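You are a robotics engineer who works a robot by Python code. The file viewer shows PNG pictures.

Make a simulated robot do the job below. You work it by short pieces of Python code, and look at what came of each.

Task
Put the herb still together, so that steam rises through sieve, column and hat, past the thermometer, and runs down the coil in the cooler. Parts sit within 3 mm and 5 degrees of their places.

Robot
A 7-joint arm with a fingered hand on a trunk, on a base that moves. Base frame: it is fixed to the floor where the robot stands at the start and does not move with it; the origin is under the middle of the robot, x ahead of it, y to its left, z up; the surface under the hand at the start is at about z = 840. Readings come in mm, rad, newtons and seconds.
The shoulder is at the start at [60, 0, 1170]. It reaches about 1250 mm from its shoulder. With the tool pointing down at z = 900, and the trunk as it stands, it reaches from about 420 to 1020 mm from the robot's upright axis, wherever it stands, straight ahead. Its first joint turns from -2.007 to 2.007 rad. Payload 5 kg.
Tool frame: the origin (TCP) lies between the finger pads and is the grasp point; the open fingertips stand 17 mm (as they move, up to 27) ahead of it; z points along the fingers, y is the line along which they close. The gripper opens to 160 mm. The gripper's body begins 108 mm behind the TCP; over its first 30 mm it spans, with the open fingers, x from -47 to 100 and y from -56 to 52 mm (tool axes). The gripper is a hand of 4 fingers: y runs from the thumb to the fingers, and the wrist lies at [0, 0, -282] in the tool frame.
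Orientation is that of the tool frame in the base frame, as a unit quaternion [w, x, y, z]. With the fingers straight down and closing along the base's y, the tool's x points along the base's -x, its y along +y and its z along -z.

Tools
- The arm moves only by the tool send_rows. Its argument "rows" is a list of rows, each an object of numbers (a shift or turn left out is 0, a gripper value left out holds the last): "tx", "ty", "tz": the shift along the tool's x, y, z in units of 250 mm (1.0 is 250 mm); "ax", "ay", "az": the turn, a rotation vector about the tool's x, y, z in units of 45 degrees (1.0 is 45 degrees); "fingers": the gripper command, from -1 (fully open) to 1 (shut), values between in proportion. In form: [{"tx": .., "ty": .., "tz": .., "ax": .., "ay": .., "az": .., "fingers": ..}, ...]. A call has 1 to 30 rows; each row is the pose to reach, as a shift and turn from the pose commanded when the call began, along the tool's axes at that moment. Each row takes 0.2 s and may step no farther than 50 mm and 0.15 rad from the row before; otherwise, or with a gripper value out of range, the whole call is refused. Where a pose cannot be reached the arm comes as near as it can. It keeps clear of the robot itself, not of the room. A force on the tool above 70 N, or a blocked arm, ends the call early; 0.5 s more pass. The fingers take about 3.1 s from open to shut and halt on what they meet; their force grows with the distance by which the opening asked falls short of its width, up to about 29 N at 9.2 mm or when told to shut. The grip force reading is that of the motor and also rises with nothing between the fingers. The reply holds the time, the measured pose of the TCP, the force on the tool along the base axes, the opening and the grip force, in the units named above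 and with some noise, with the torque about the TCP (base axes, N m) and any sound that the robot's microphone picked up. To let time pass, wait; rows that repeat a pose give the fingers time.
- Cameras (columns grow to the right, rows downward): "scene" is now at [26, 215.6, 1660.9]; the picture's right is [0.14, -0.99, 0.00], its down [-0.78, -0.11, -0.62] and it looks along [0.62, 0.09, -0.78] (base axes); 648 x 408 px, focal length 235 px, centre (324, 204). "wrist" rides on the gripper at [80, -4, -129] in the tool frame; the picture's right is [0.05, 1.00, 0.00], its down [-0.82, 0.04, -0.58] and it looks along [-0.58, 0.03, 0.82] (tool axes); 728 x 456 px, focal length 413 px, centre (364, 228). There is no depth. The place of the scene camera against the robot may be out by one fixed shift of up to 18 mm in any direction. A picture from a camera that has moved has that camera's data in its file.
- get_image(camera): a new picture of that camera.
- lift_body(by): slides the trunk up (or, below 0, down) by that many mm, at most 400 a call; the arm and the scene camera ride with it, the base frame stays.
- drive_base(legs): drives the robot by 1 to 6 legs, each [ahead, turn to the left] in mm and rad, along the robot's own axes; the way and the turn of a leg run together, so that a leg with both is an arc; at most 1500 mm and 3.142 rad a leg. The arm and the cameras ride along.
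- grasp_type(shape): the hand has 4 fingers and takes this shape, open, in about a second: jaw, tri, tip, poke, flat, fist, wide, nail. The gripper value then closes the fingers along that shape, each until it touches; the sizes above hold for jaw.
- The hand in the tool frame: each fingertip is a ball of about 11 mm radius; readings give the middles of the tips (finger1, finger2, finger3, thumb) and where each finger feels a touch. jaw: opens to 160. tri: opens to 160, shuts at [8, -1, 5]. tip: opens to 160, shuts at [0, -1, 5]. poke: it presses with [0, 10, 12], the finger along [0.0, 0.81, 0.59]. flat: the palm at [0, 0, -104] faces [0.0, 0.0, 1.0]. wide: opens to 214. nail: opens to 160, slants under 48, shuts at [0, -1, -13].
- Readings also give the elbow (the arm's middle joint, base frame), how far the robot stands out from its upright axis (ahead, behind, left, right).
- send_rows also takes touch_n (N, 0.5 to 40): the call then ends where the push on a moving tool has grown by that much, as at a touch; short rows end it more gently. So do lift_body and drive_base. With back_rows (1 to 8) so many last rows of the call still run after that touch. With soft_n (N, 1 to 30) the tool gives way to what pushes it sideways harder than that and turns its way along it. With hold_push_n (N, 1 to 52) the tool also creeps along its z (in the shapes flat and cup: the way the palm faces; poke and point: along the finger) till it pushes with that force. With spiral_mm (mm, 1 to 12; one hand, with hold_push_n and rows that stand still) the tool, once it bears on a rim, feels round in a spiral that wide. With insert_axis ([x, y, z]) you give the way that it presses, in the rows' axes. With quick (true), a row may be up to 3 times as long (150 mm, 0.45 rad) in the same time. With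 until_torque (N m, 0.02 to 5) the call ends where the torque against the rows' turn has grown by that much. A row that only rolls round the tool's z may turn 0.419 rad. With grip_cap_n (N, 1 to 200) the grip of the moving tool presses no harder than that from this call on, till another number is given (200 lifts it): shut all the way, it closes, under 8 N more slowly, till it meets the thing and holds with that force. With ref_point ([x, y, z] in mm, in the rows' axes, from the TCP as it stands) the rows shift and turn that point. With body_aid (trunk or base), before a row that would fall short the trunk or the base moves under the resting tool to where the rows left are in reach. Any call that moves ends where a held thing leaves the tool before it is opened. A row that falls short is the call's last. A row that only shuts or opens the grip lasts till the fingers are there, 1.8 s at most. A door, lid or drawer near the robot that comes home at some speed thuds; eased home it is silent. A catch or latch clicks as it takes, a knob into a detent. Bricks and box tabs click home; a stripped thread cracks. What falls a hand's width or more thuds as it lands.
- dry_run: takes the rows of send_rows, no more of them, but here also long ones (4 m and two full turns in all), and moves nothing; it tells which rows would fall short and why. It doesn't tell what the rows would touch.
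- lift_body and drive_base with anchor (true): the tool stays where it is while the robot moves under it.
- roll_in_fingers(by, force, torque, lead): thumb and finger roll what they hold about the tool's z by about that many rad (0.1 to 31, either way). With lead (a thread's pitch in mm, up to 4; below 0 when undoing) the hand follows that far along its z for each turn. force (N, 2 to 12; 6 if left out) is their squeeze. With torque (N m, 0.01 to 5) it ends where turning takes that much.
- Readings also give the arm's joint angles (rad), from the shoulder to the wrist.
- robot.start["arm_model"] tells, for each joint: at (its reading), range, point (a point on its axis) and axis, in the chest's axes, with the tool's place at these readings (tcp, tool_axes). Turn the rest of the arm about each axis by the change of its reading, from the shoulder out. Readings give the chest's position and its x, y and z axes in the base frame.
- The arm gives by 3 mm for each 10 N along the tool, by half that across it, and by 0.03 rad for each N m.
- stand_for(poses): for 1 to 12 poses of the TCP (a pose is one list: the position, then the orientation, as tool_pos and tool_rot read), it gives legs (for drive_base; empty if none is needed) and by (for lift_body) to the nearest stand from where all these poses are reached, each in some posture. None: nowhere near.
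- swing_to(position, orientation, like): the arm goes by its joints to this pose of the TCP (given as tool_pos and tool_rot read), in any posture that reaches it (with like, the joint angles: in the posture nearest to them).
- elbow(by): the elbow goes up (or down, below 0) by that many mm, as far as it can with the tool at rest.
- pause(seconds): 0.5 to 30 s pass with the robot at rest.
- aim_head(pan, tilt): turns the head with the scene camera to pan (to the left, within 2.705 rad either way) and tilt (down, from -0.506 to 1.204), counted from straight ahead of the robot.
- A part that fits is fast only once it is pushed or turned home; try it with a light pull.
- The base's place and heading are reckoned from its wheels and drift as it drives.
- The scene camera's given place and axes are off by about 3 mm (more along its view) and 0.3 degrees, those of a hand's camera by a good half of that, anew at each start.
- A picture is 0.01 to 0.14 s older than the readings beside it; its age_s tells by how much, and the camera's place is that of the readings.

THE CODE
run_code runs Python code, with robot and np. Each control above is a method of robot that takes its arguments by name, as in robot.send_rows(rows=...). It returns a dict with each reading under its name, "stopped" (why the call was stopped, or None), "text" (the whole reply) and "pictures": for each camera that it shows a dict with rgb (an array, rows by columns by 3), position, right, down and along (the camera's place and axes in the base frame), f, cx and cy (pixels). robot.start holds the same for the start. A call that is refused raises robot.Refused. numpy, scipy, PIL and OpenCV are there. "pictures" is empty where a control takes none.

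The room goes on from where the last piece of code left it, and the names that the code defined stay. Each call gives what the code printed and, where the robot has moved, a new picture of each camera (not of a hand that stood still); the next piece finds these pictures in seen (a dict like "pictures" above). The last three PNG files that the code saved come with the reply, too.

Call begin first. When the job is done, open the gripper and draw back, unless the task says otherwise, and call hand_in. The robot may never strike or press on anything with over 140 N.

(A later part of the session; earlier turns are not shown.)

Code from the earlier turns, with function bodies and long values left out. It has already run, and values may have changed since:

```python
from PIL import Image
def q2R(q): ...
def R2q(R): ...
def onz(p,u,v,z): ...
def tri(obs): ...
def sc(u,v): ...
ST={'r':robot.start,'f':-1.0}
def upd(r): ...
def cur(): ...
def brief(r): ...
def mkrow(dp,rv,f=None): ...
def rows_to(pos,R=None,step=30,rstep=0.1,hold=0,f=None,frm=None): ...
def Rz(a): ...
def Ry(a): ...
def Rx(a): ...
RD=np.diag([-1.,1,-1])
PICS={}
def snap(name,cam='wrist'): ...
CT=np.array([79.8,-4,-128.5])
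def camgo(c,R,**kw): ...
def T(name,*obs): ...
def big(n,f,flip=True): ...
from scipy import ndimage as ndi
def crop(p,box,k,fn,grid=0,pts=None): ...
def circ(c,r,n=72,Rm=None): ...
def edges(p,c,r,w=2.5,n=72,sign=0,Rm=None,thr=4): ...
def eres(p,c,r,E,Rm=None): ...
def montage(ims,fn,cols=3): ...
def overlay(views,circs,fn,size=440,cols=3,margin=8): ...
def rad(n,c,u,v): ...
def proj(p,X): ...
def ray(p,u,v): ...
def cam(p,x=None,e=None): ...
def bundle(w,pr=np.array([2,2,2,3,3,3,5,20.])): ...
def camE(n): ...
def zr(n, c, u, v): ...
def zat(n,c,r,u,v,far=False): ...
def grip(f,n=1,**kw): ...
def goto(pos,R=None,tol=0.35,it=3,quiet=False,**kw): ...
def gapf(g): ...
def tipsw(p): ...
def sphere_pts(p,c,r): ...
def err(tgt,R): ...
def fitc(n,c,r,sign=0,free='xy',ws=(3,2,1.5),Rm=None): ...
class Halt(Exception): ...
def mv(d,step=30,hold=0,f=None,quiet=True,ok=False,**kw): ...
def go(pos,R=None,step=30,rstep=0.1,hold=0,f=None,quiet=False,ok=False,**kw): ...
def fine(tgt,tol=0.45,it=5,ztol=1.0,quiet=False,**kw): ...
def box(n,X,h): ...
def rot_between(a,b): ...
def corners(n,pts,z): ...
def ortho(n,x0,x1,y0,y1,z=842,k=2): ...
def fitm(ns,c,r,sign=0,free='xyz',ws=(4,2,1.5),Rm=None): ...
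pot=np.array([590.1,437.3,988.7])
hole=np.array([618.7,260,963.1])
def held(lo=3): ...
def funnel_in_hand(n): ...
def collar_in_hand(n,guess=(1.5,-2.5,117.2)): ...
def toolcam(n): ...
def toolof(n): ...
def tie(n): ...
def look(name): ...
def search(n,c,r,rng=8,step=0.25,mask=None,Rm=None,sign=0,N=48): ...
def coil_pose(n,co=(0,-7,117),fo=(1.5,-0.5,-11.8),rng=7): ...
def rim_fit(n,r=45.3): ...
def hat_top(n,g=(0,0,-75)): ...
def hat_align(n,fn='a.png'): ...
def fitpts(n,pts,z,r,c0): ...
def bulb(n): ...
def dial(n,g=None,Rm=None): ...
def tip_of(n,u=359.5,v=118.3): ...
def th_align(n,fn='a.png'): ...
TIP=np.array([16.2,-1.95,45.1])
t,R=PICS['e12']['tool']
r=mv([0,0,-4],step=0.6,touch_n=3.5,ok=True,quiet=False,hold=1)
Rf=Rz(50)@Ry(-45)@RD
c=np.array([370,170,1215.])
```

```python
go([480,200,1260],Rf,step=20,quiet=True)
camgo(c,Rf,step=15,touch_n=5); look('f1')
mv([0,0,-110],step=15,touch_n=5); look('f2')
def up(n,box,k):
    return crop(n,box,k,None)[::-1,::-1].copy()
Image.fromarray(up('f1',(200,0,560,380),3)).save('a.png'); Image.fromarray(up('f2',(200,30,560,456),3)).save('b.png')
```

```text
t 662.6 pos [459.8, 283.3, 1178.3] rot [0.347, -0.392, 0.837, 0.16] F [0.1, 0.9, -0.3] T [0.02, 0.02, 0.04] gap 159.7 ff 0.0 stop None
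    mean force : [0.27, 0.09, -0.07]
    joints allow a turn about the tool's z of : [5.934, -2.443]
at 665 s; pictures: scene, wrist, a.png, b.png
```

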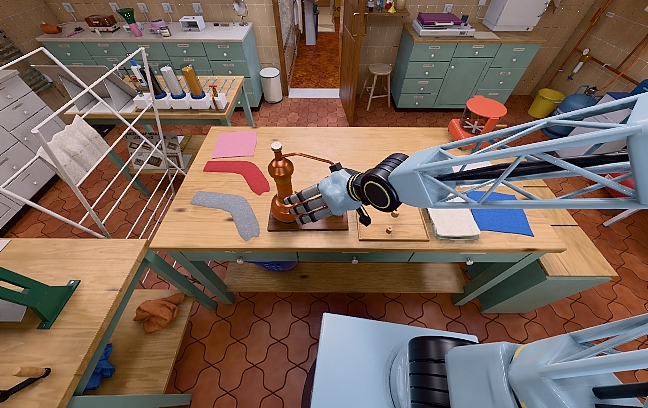

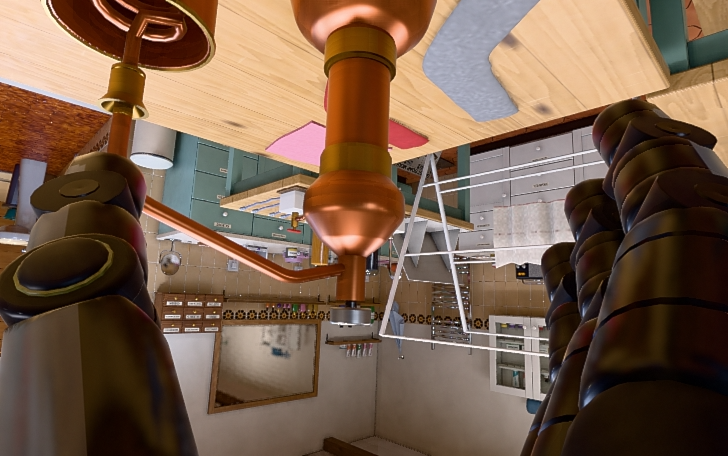

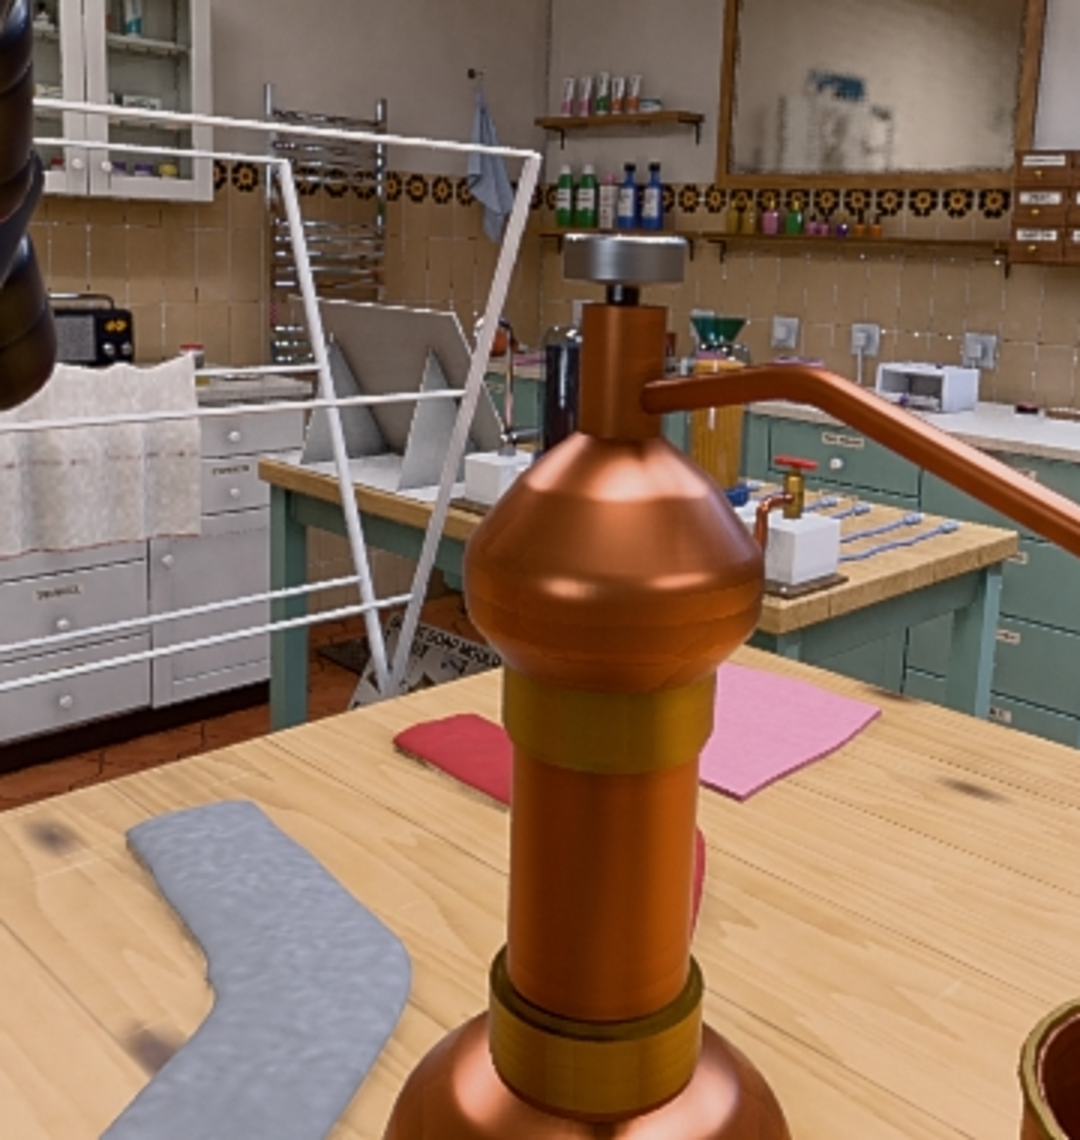

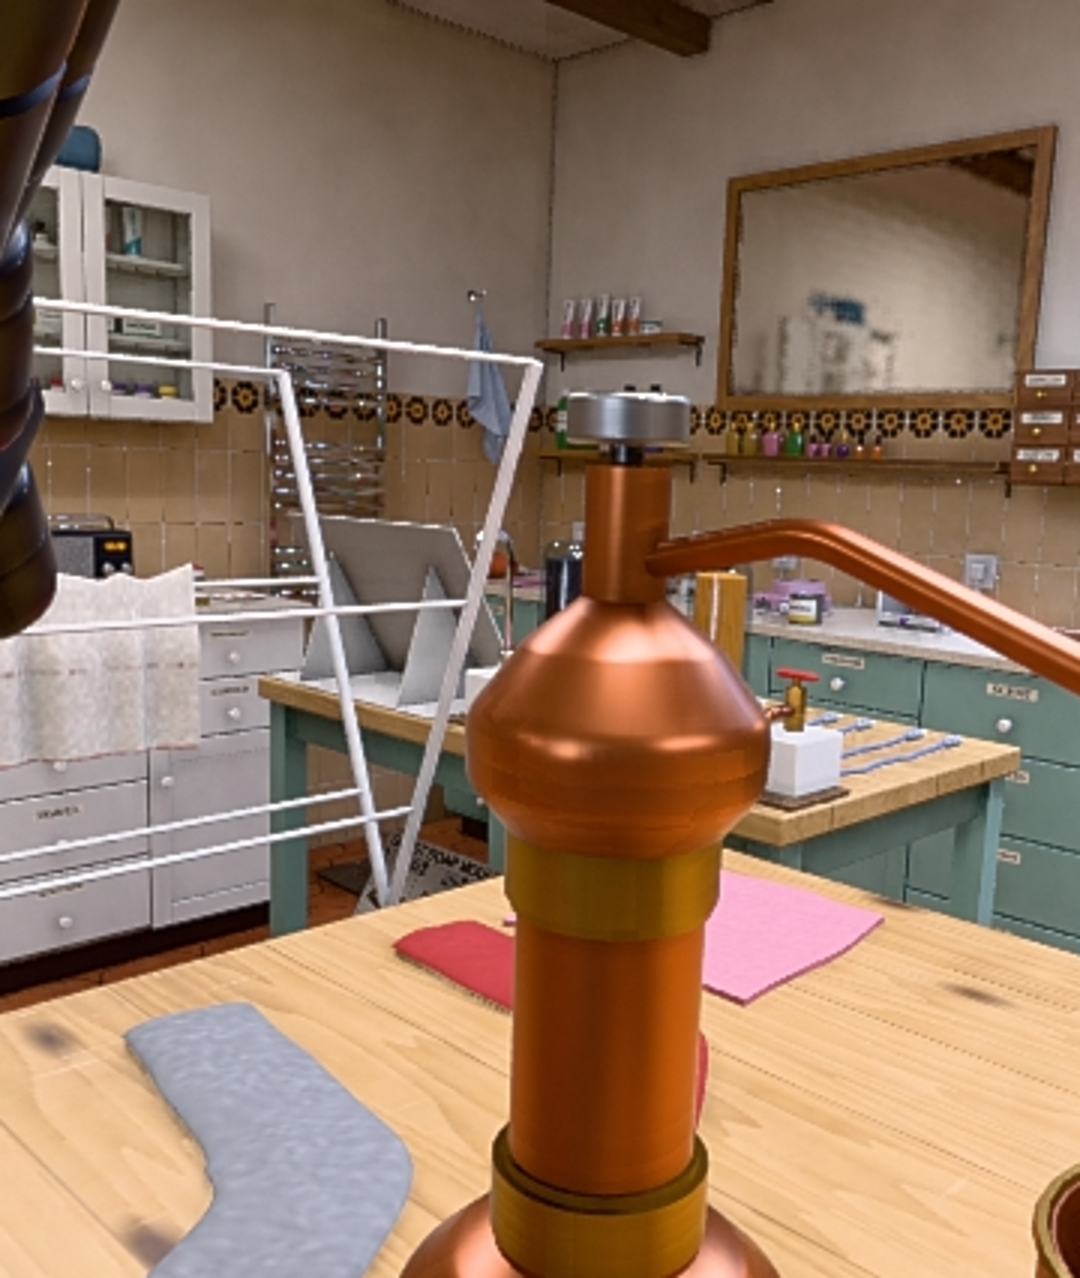

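```python
print(PICS['f1']['tool'][0],PICS['f2']['tool'][0],ST['r']['ft_force'],ST['r']['joint angles'])
print(robot.dry_run(rows=rows_to(cur()[0]+[0,0,-40],step=15))['text'])
def lateral(n,c,z,r,w=3):
    # offset of a round part's two side outlines from the upright axis through c, across the view
    q=cam(n); img=ndi.gaussian_filter(q['rgb'].astype(float),(0.5,0.5,0))
    d=np.array(c[:2])-q['position'][:2]; L=np.linalg.norm(d); d/=L; s=np.array([-d[1],d[0],0]); res=[]
    for sg in(1,-1):
        o=np.arange(-w,w+0.01,0.1); G=0
        for dz in(-2,-1,0,1,2):
            X=np.r_[c[:2],z+dz]+np.outer(sg*r+o,s); 
            def S(X):
                uv=proj(q,X); return np.stack([ndi.map_coordinates(img[...,k],[uv[:,1]-0.5,uv[:,0]-0.5],order=1) for k in range(3)],1)
            G=G+np.linalg.norm(S(X+0.5*s)-S(X-0.5*s),axis=1)
        res.append(sg*r+o[np.argmax(G)])
    return round((res[0]+res[1])/2,2),round((res[0]-res[1])/2,2),s[:2]
for n in('f1','f2'):
    for nm,z,r in(('pot neck',980,33.1),('column',1030,27.5),('skirt',1083,31),('hat neck',1186,12),('dial head',1206,17)):
        print(n,nm,lateral(n,pot,z,r))
```

```text
[ 460.18  283.91 1178.33] [ 461.16  286.38 1159.39] [0.2, 0.0, 0.2] [1.6, 0.314, 2.194, 2.562, -0.405, 0.016, -1.525]
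would fall short: row 1, 2, 3 (row 1: joint 4 at its end (1 is at the shoulder); short by 8.0 mm and 0.0 rad; the last pose is in reach with the trunk moved by -50.0 mm; with body_aid the robot looks for a place from which the rows are in reach)
fingertips at the last pose, as now bent (base frame): [[381.0, 331.0, 1094.0], [394.0, 348.0, 1115.0], [409.0, 363.0, 1136.0], [535.0, 229.0, 1117.0]]
f1 pot neck (np.float64(-0.15), np.float64(32.85), array([-0.77,  0.64]))
f1 column (np.float64(-0.5), np.float64(28.1), array([-0.77,  0.64]))
f1 skirt (np.float64(-0.35), np.float64(31.35), array([-0.77,  0.64]))
f1 hat neck (np.float64(-0.35), np.float64(13.95), array([-0.77,  0.64]))
f1 dial head (np.float64(1.0), np.float64(16.6), array([-0.77,  0.64]))
f2 pot neck (np.float64(-0.05), np.float64(32.75), array([-0.77,  0.64]))
f2 column (np.float64(0.15), np.float64(27.65), array([-0.77,  0.64]))
f2 skirt (np.float64(-0.15), np.float64(31.15), array([-0.77,  0.64]))
f2 hat neck (np.float64(0.4), np.float64(11.9), array([-0.77,  0.64]))
f2 dial head (np.float64(-0.75), np.float64(18.85), array([-0.77,  0.64]))
at 665 s; pictures: scene, wrist
```

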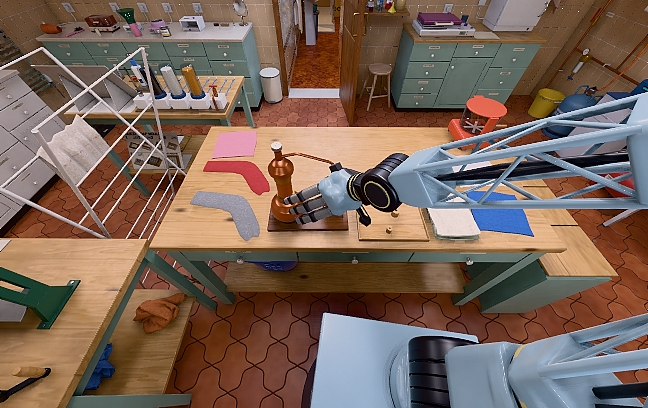

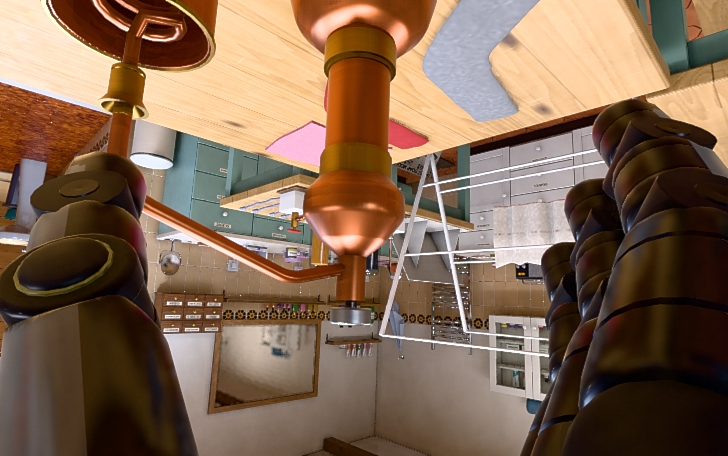

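```python
mv([0,-30,100],step=15,touch_n=5)
R2=Rz(90)@Ry(-35)@RD
go([520,60,1270],Rz(70)@Ry(-35)@RD,step=20,quiet=True)
camgo([560,-90,1230],R2,step=20); look('f3')
for nm,z,r in(('pot neck',980,33.1),('column',1030,27.5),('skirt',1083,31),('hat neck',1186,12),('dial head',1206,17)):
    print(nm,lateral('f3',pot,z,r,w=2.5))
print('funnel',lateral('f3',hole,1073,8.8,w=2.5),'cooler',lateral('f3',hole,1000,42.3,w=2.5))
go([560,20,1080],R2,step=15,touch_n=5); look('f4')
Image.fromarray(up('f3',(230,0,480,330),4)).save('a.png'); Image.fromarray(up('f4',(200,60,480,456),3)).save('b.png')
```

```text
t 674.2 pos [556.3, 48.0, 1169.2] rot [0.209, -0.675, 0.676, 0.209] F [0.3, 0.6, -0.4] T [0.0, 0.04, 0.01] gap 159.7 ff 0.1 stop None
    mean force : [0.17, 0.15, -0.22]
    joints allow a turn about the tool's z of : [6.283, -1.047]
pot neck (np.float64(-0.05), np.float64(32.25), array([-1.  ,  0.06]))
column (np.float64(-0.15), np.float64(27.25), array([-1.  ,  0.06]))
skirt (np.float64(0.1), np.float64(31.5), array([-1.  ,  0.06]))
hat neck (np.float64(-0.05), np.float64(12.15), array([-1.  ,  0.06]))
dial head (np.float64(1.05), np.float64(16.95), array([-1.  ,  0.06]))
funnel (np.float64(-0.9), np.float64(8.7), array([-0.99,  0.17])) cooler (np.float64(-0.3), np.float64(43.9), array([-0.99,  0.17]))
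t 678.9 pos [560.1, 19.1, 1079.7] rot [0.211, -0.674, 0.675, 0.213] F [-0.6, -0.5, 0.5] T [0.0, 0.0, 0.0] gap 159.7 ff 0.1 stop None
    joints allow a turn about the tool's z of : [6.283, -0.873]
at 679 s; pictures: scene, wrist, a.png, b.png
```

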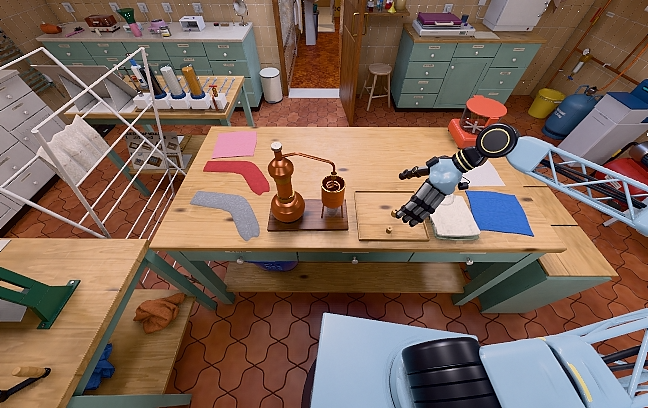

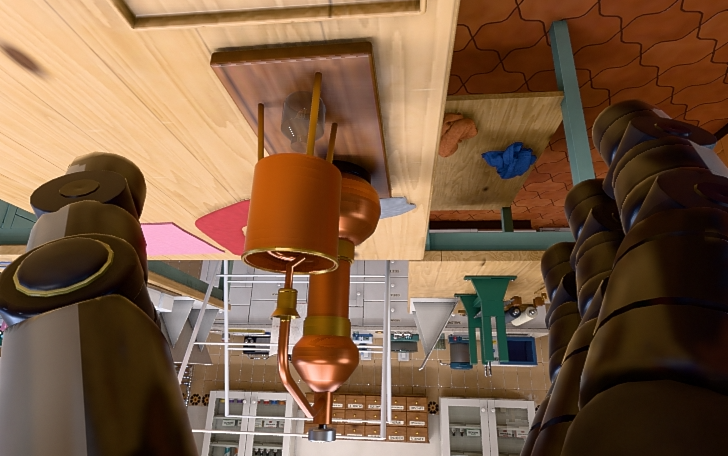

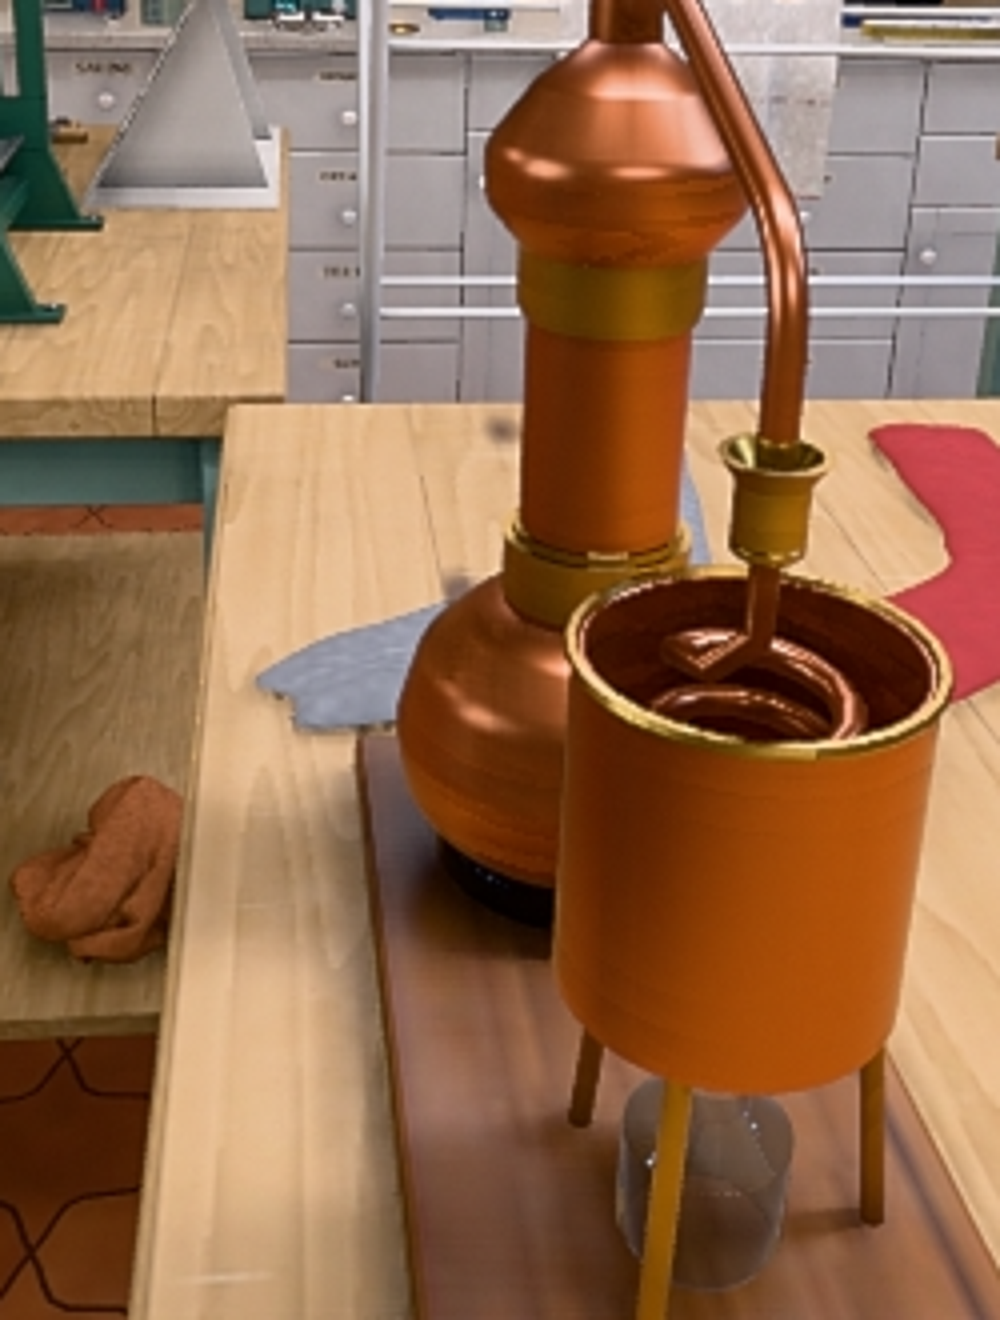

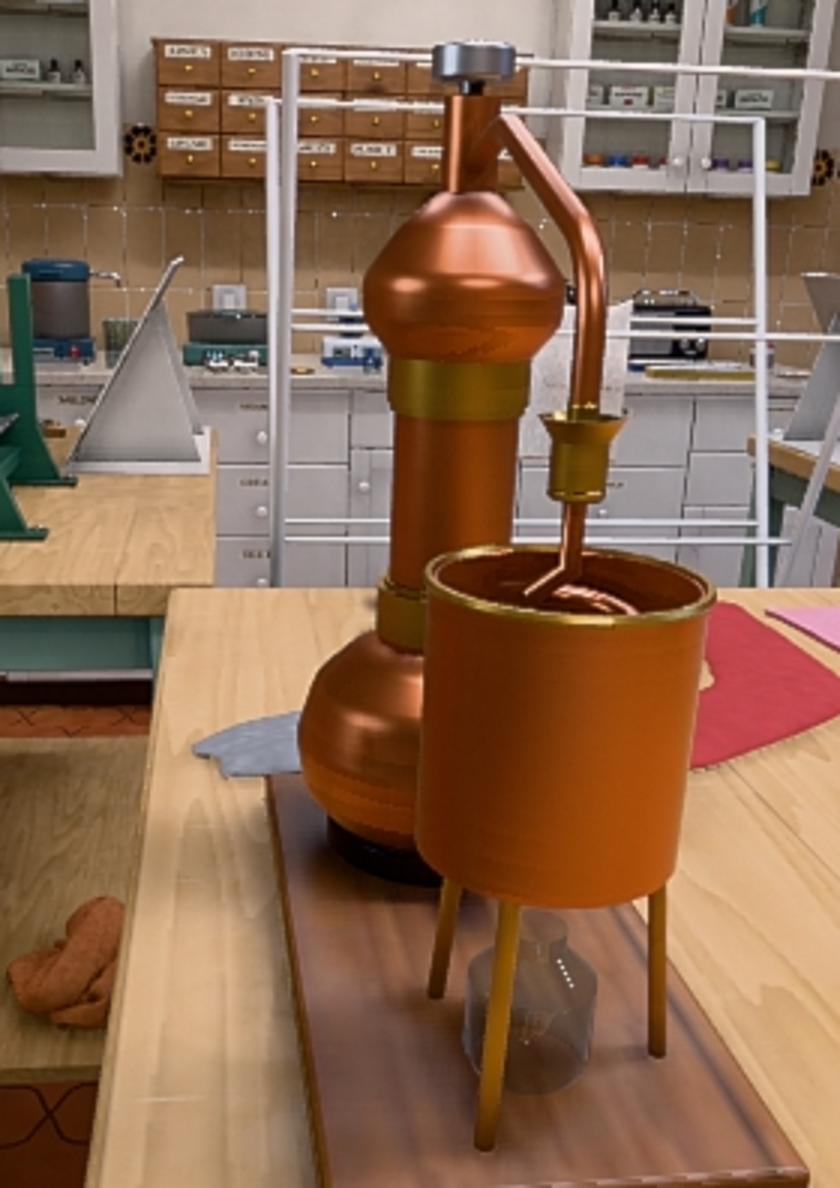

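```python
go([560,20,1150],RD,step=20,quiet=True)
upd(robot.pause(seconds=5)); brief(ST['r']); snap('end','scene')
montage([crop('S1',(140,100,560,270),3,None),crop('end',(140,100,560,270),3,None)],'a.png',cols=1)
```

```text
t 688.3 pos [558.9, 20.7, 1150.4] rot [0.003, -0.001, 1.0, 0.002] F [0.3, -0.1, 0.4] T [0.02, -0.03, 0.02] gap 159.7 ff 0.1 stop None
    mean force : [-0.11, 0.07, 0.0]
at 688 s; pictures: scene, wrist, a.png
```

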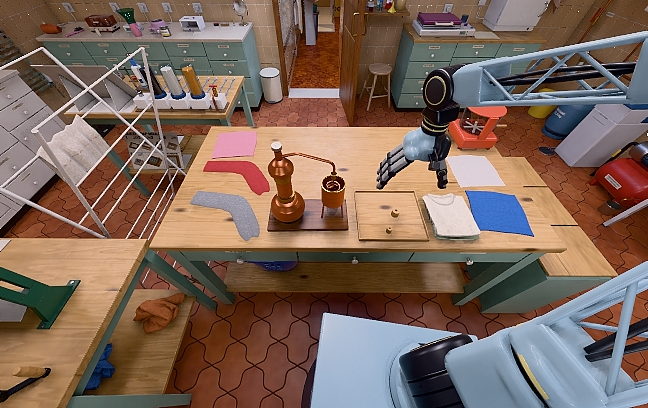

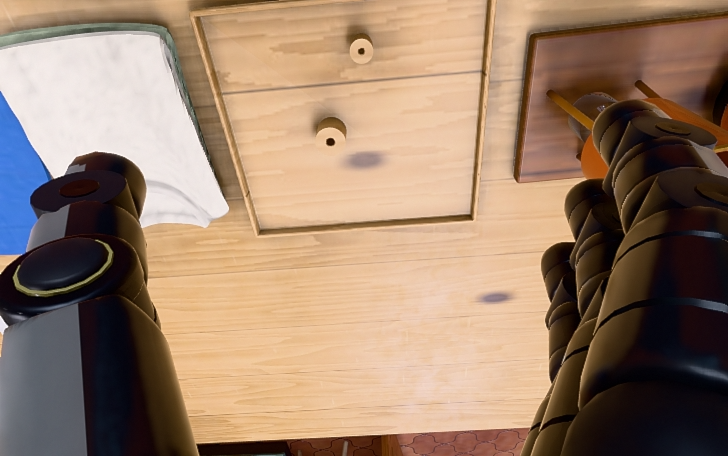

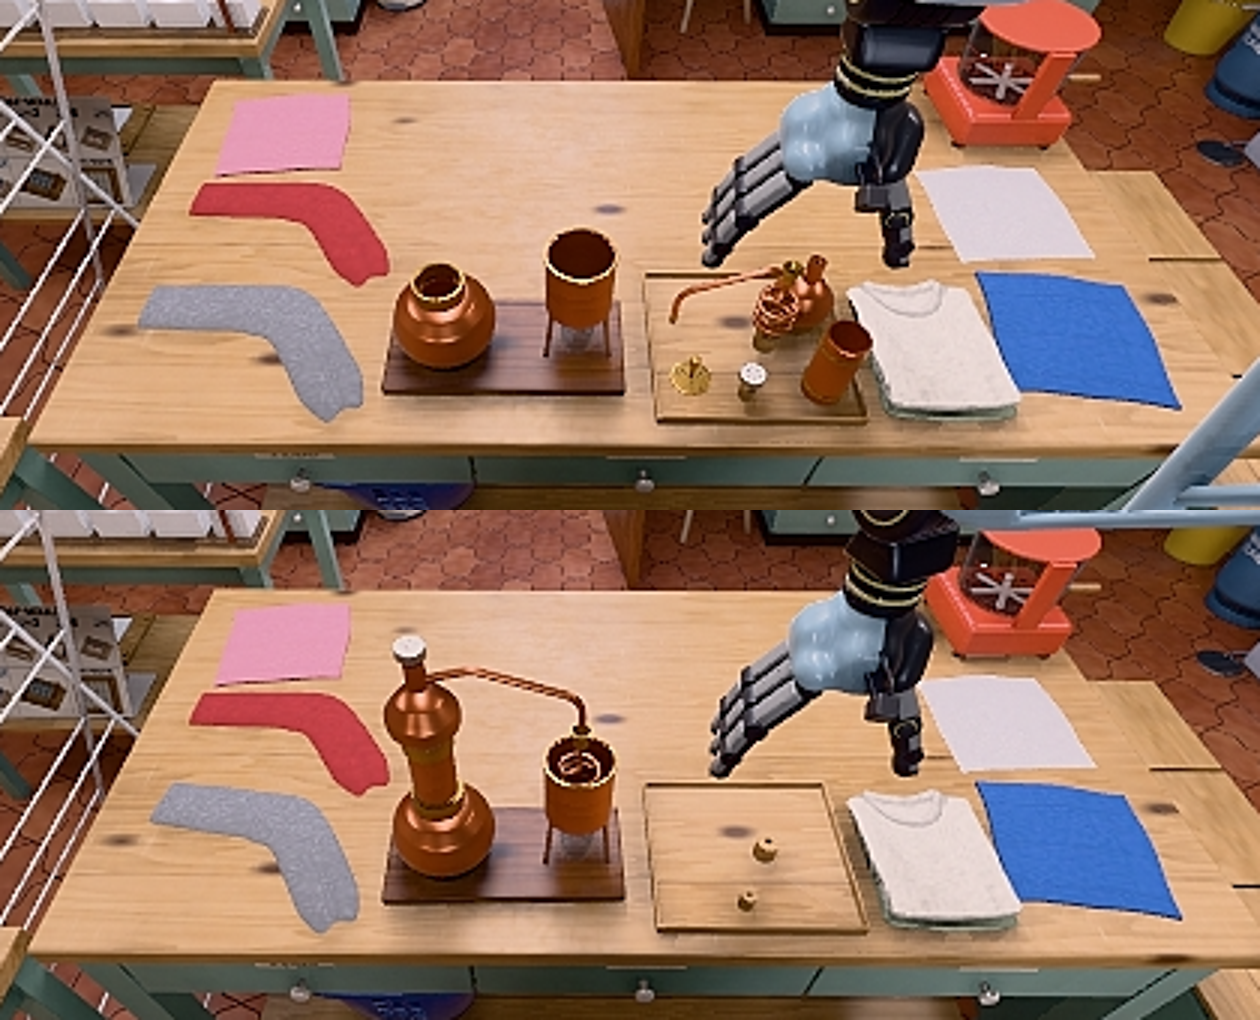

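Request:
hand_in()

```text
Handed in.
```

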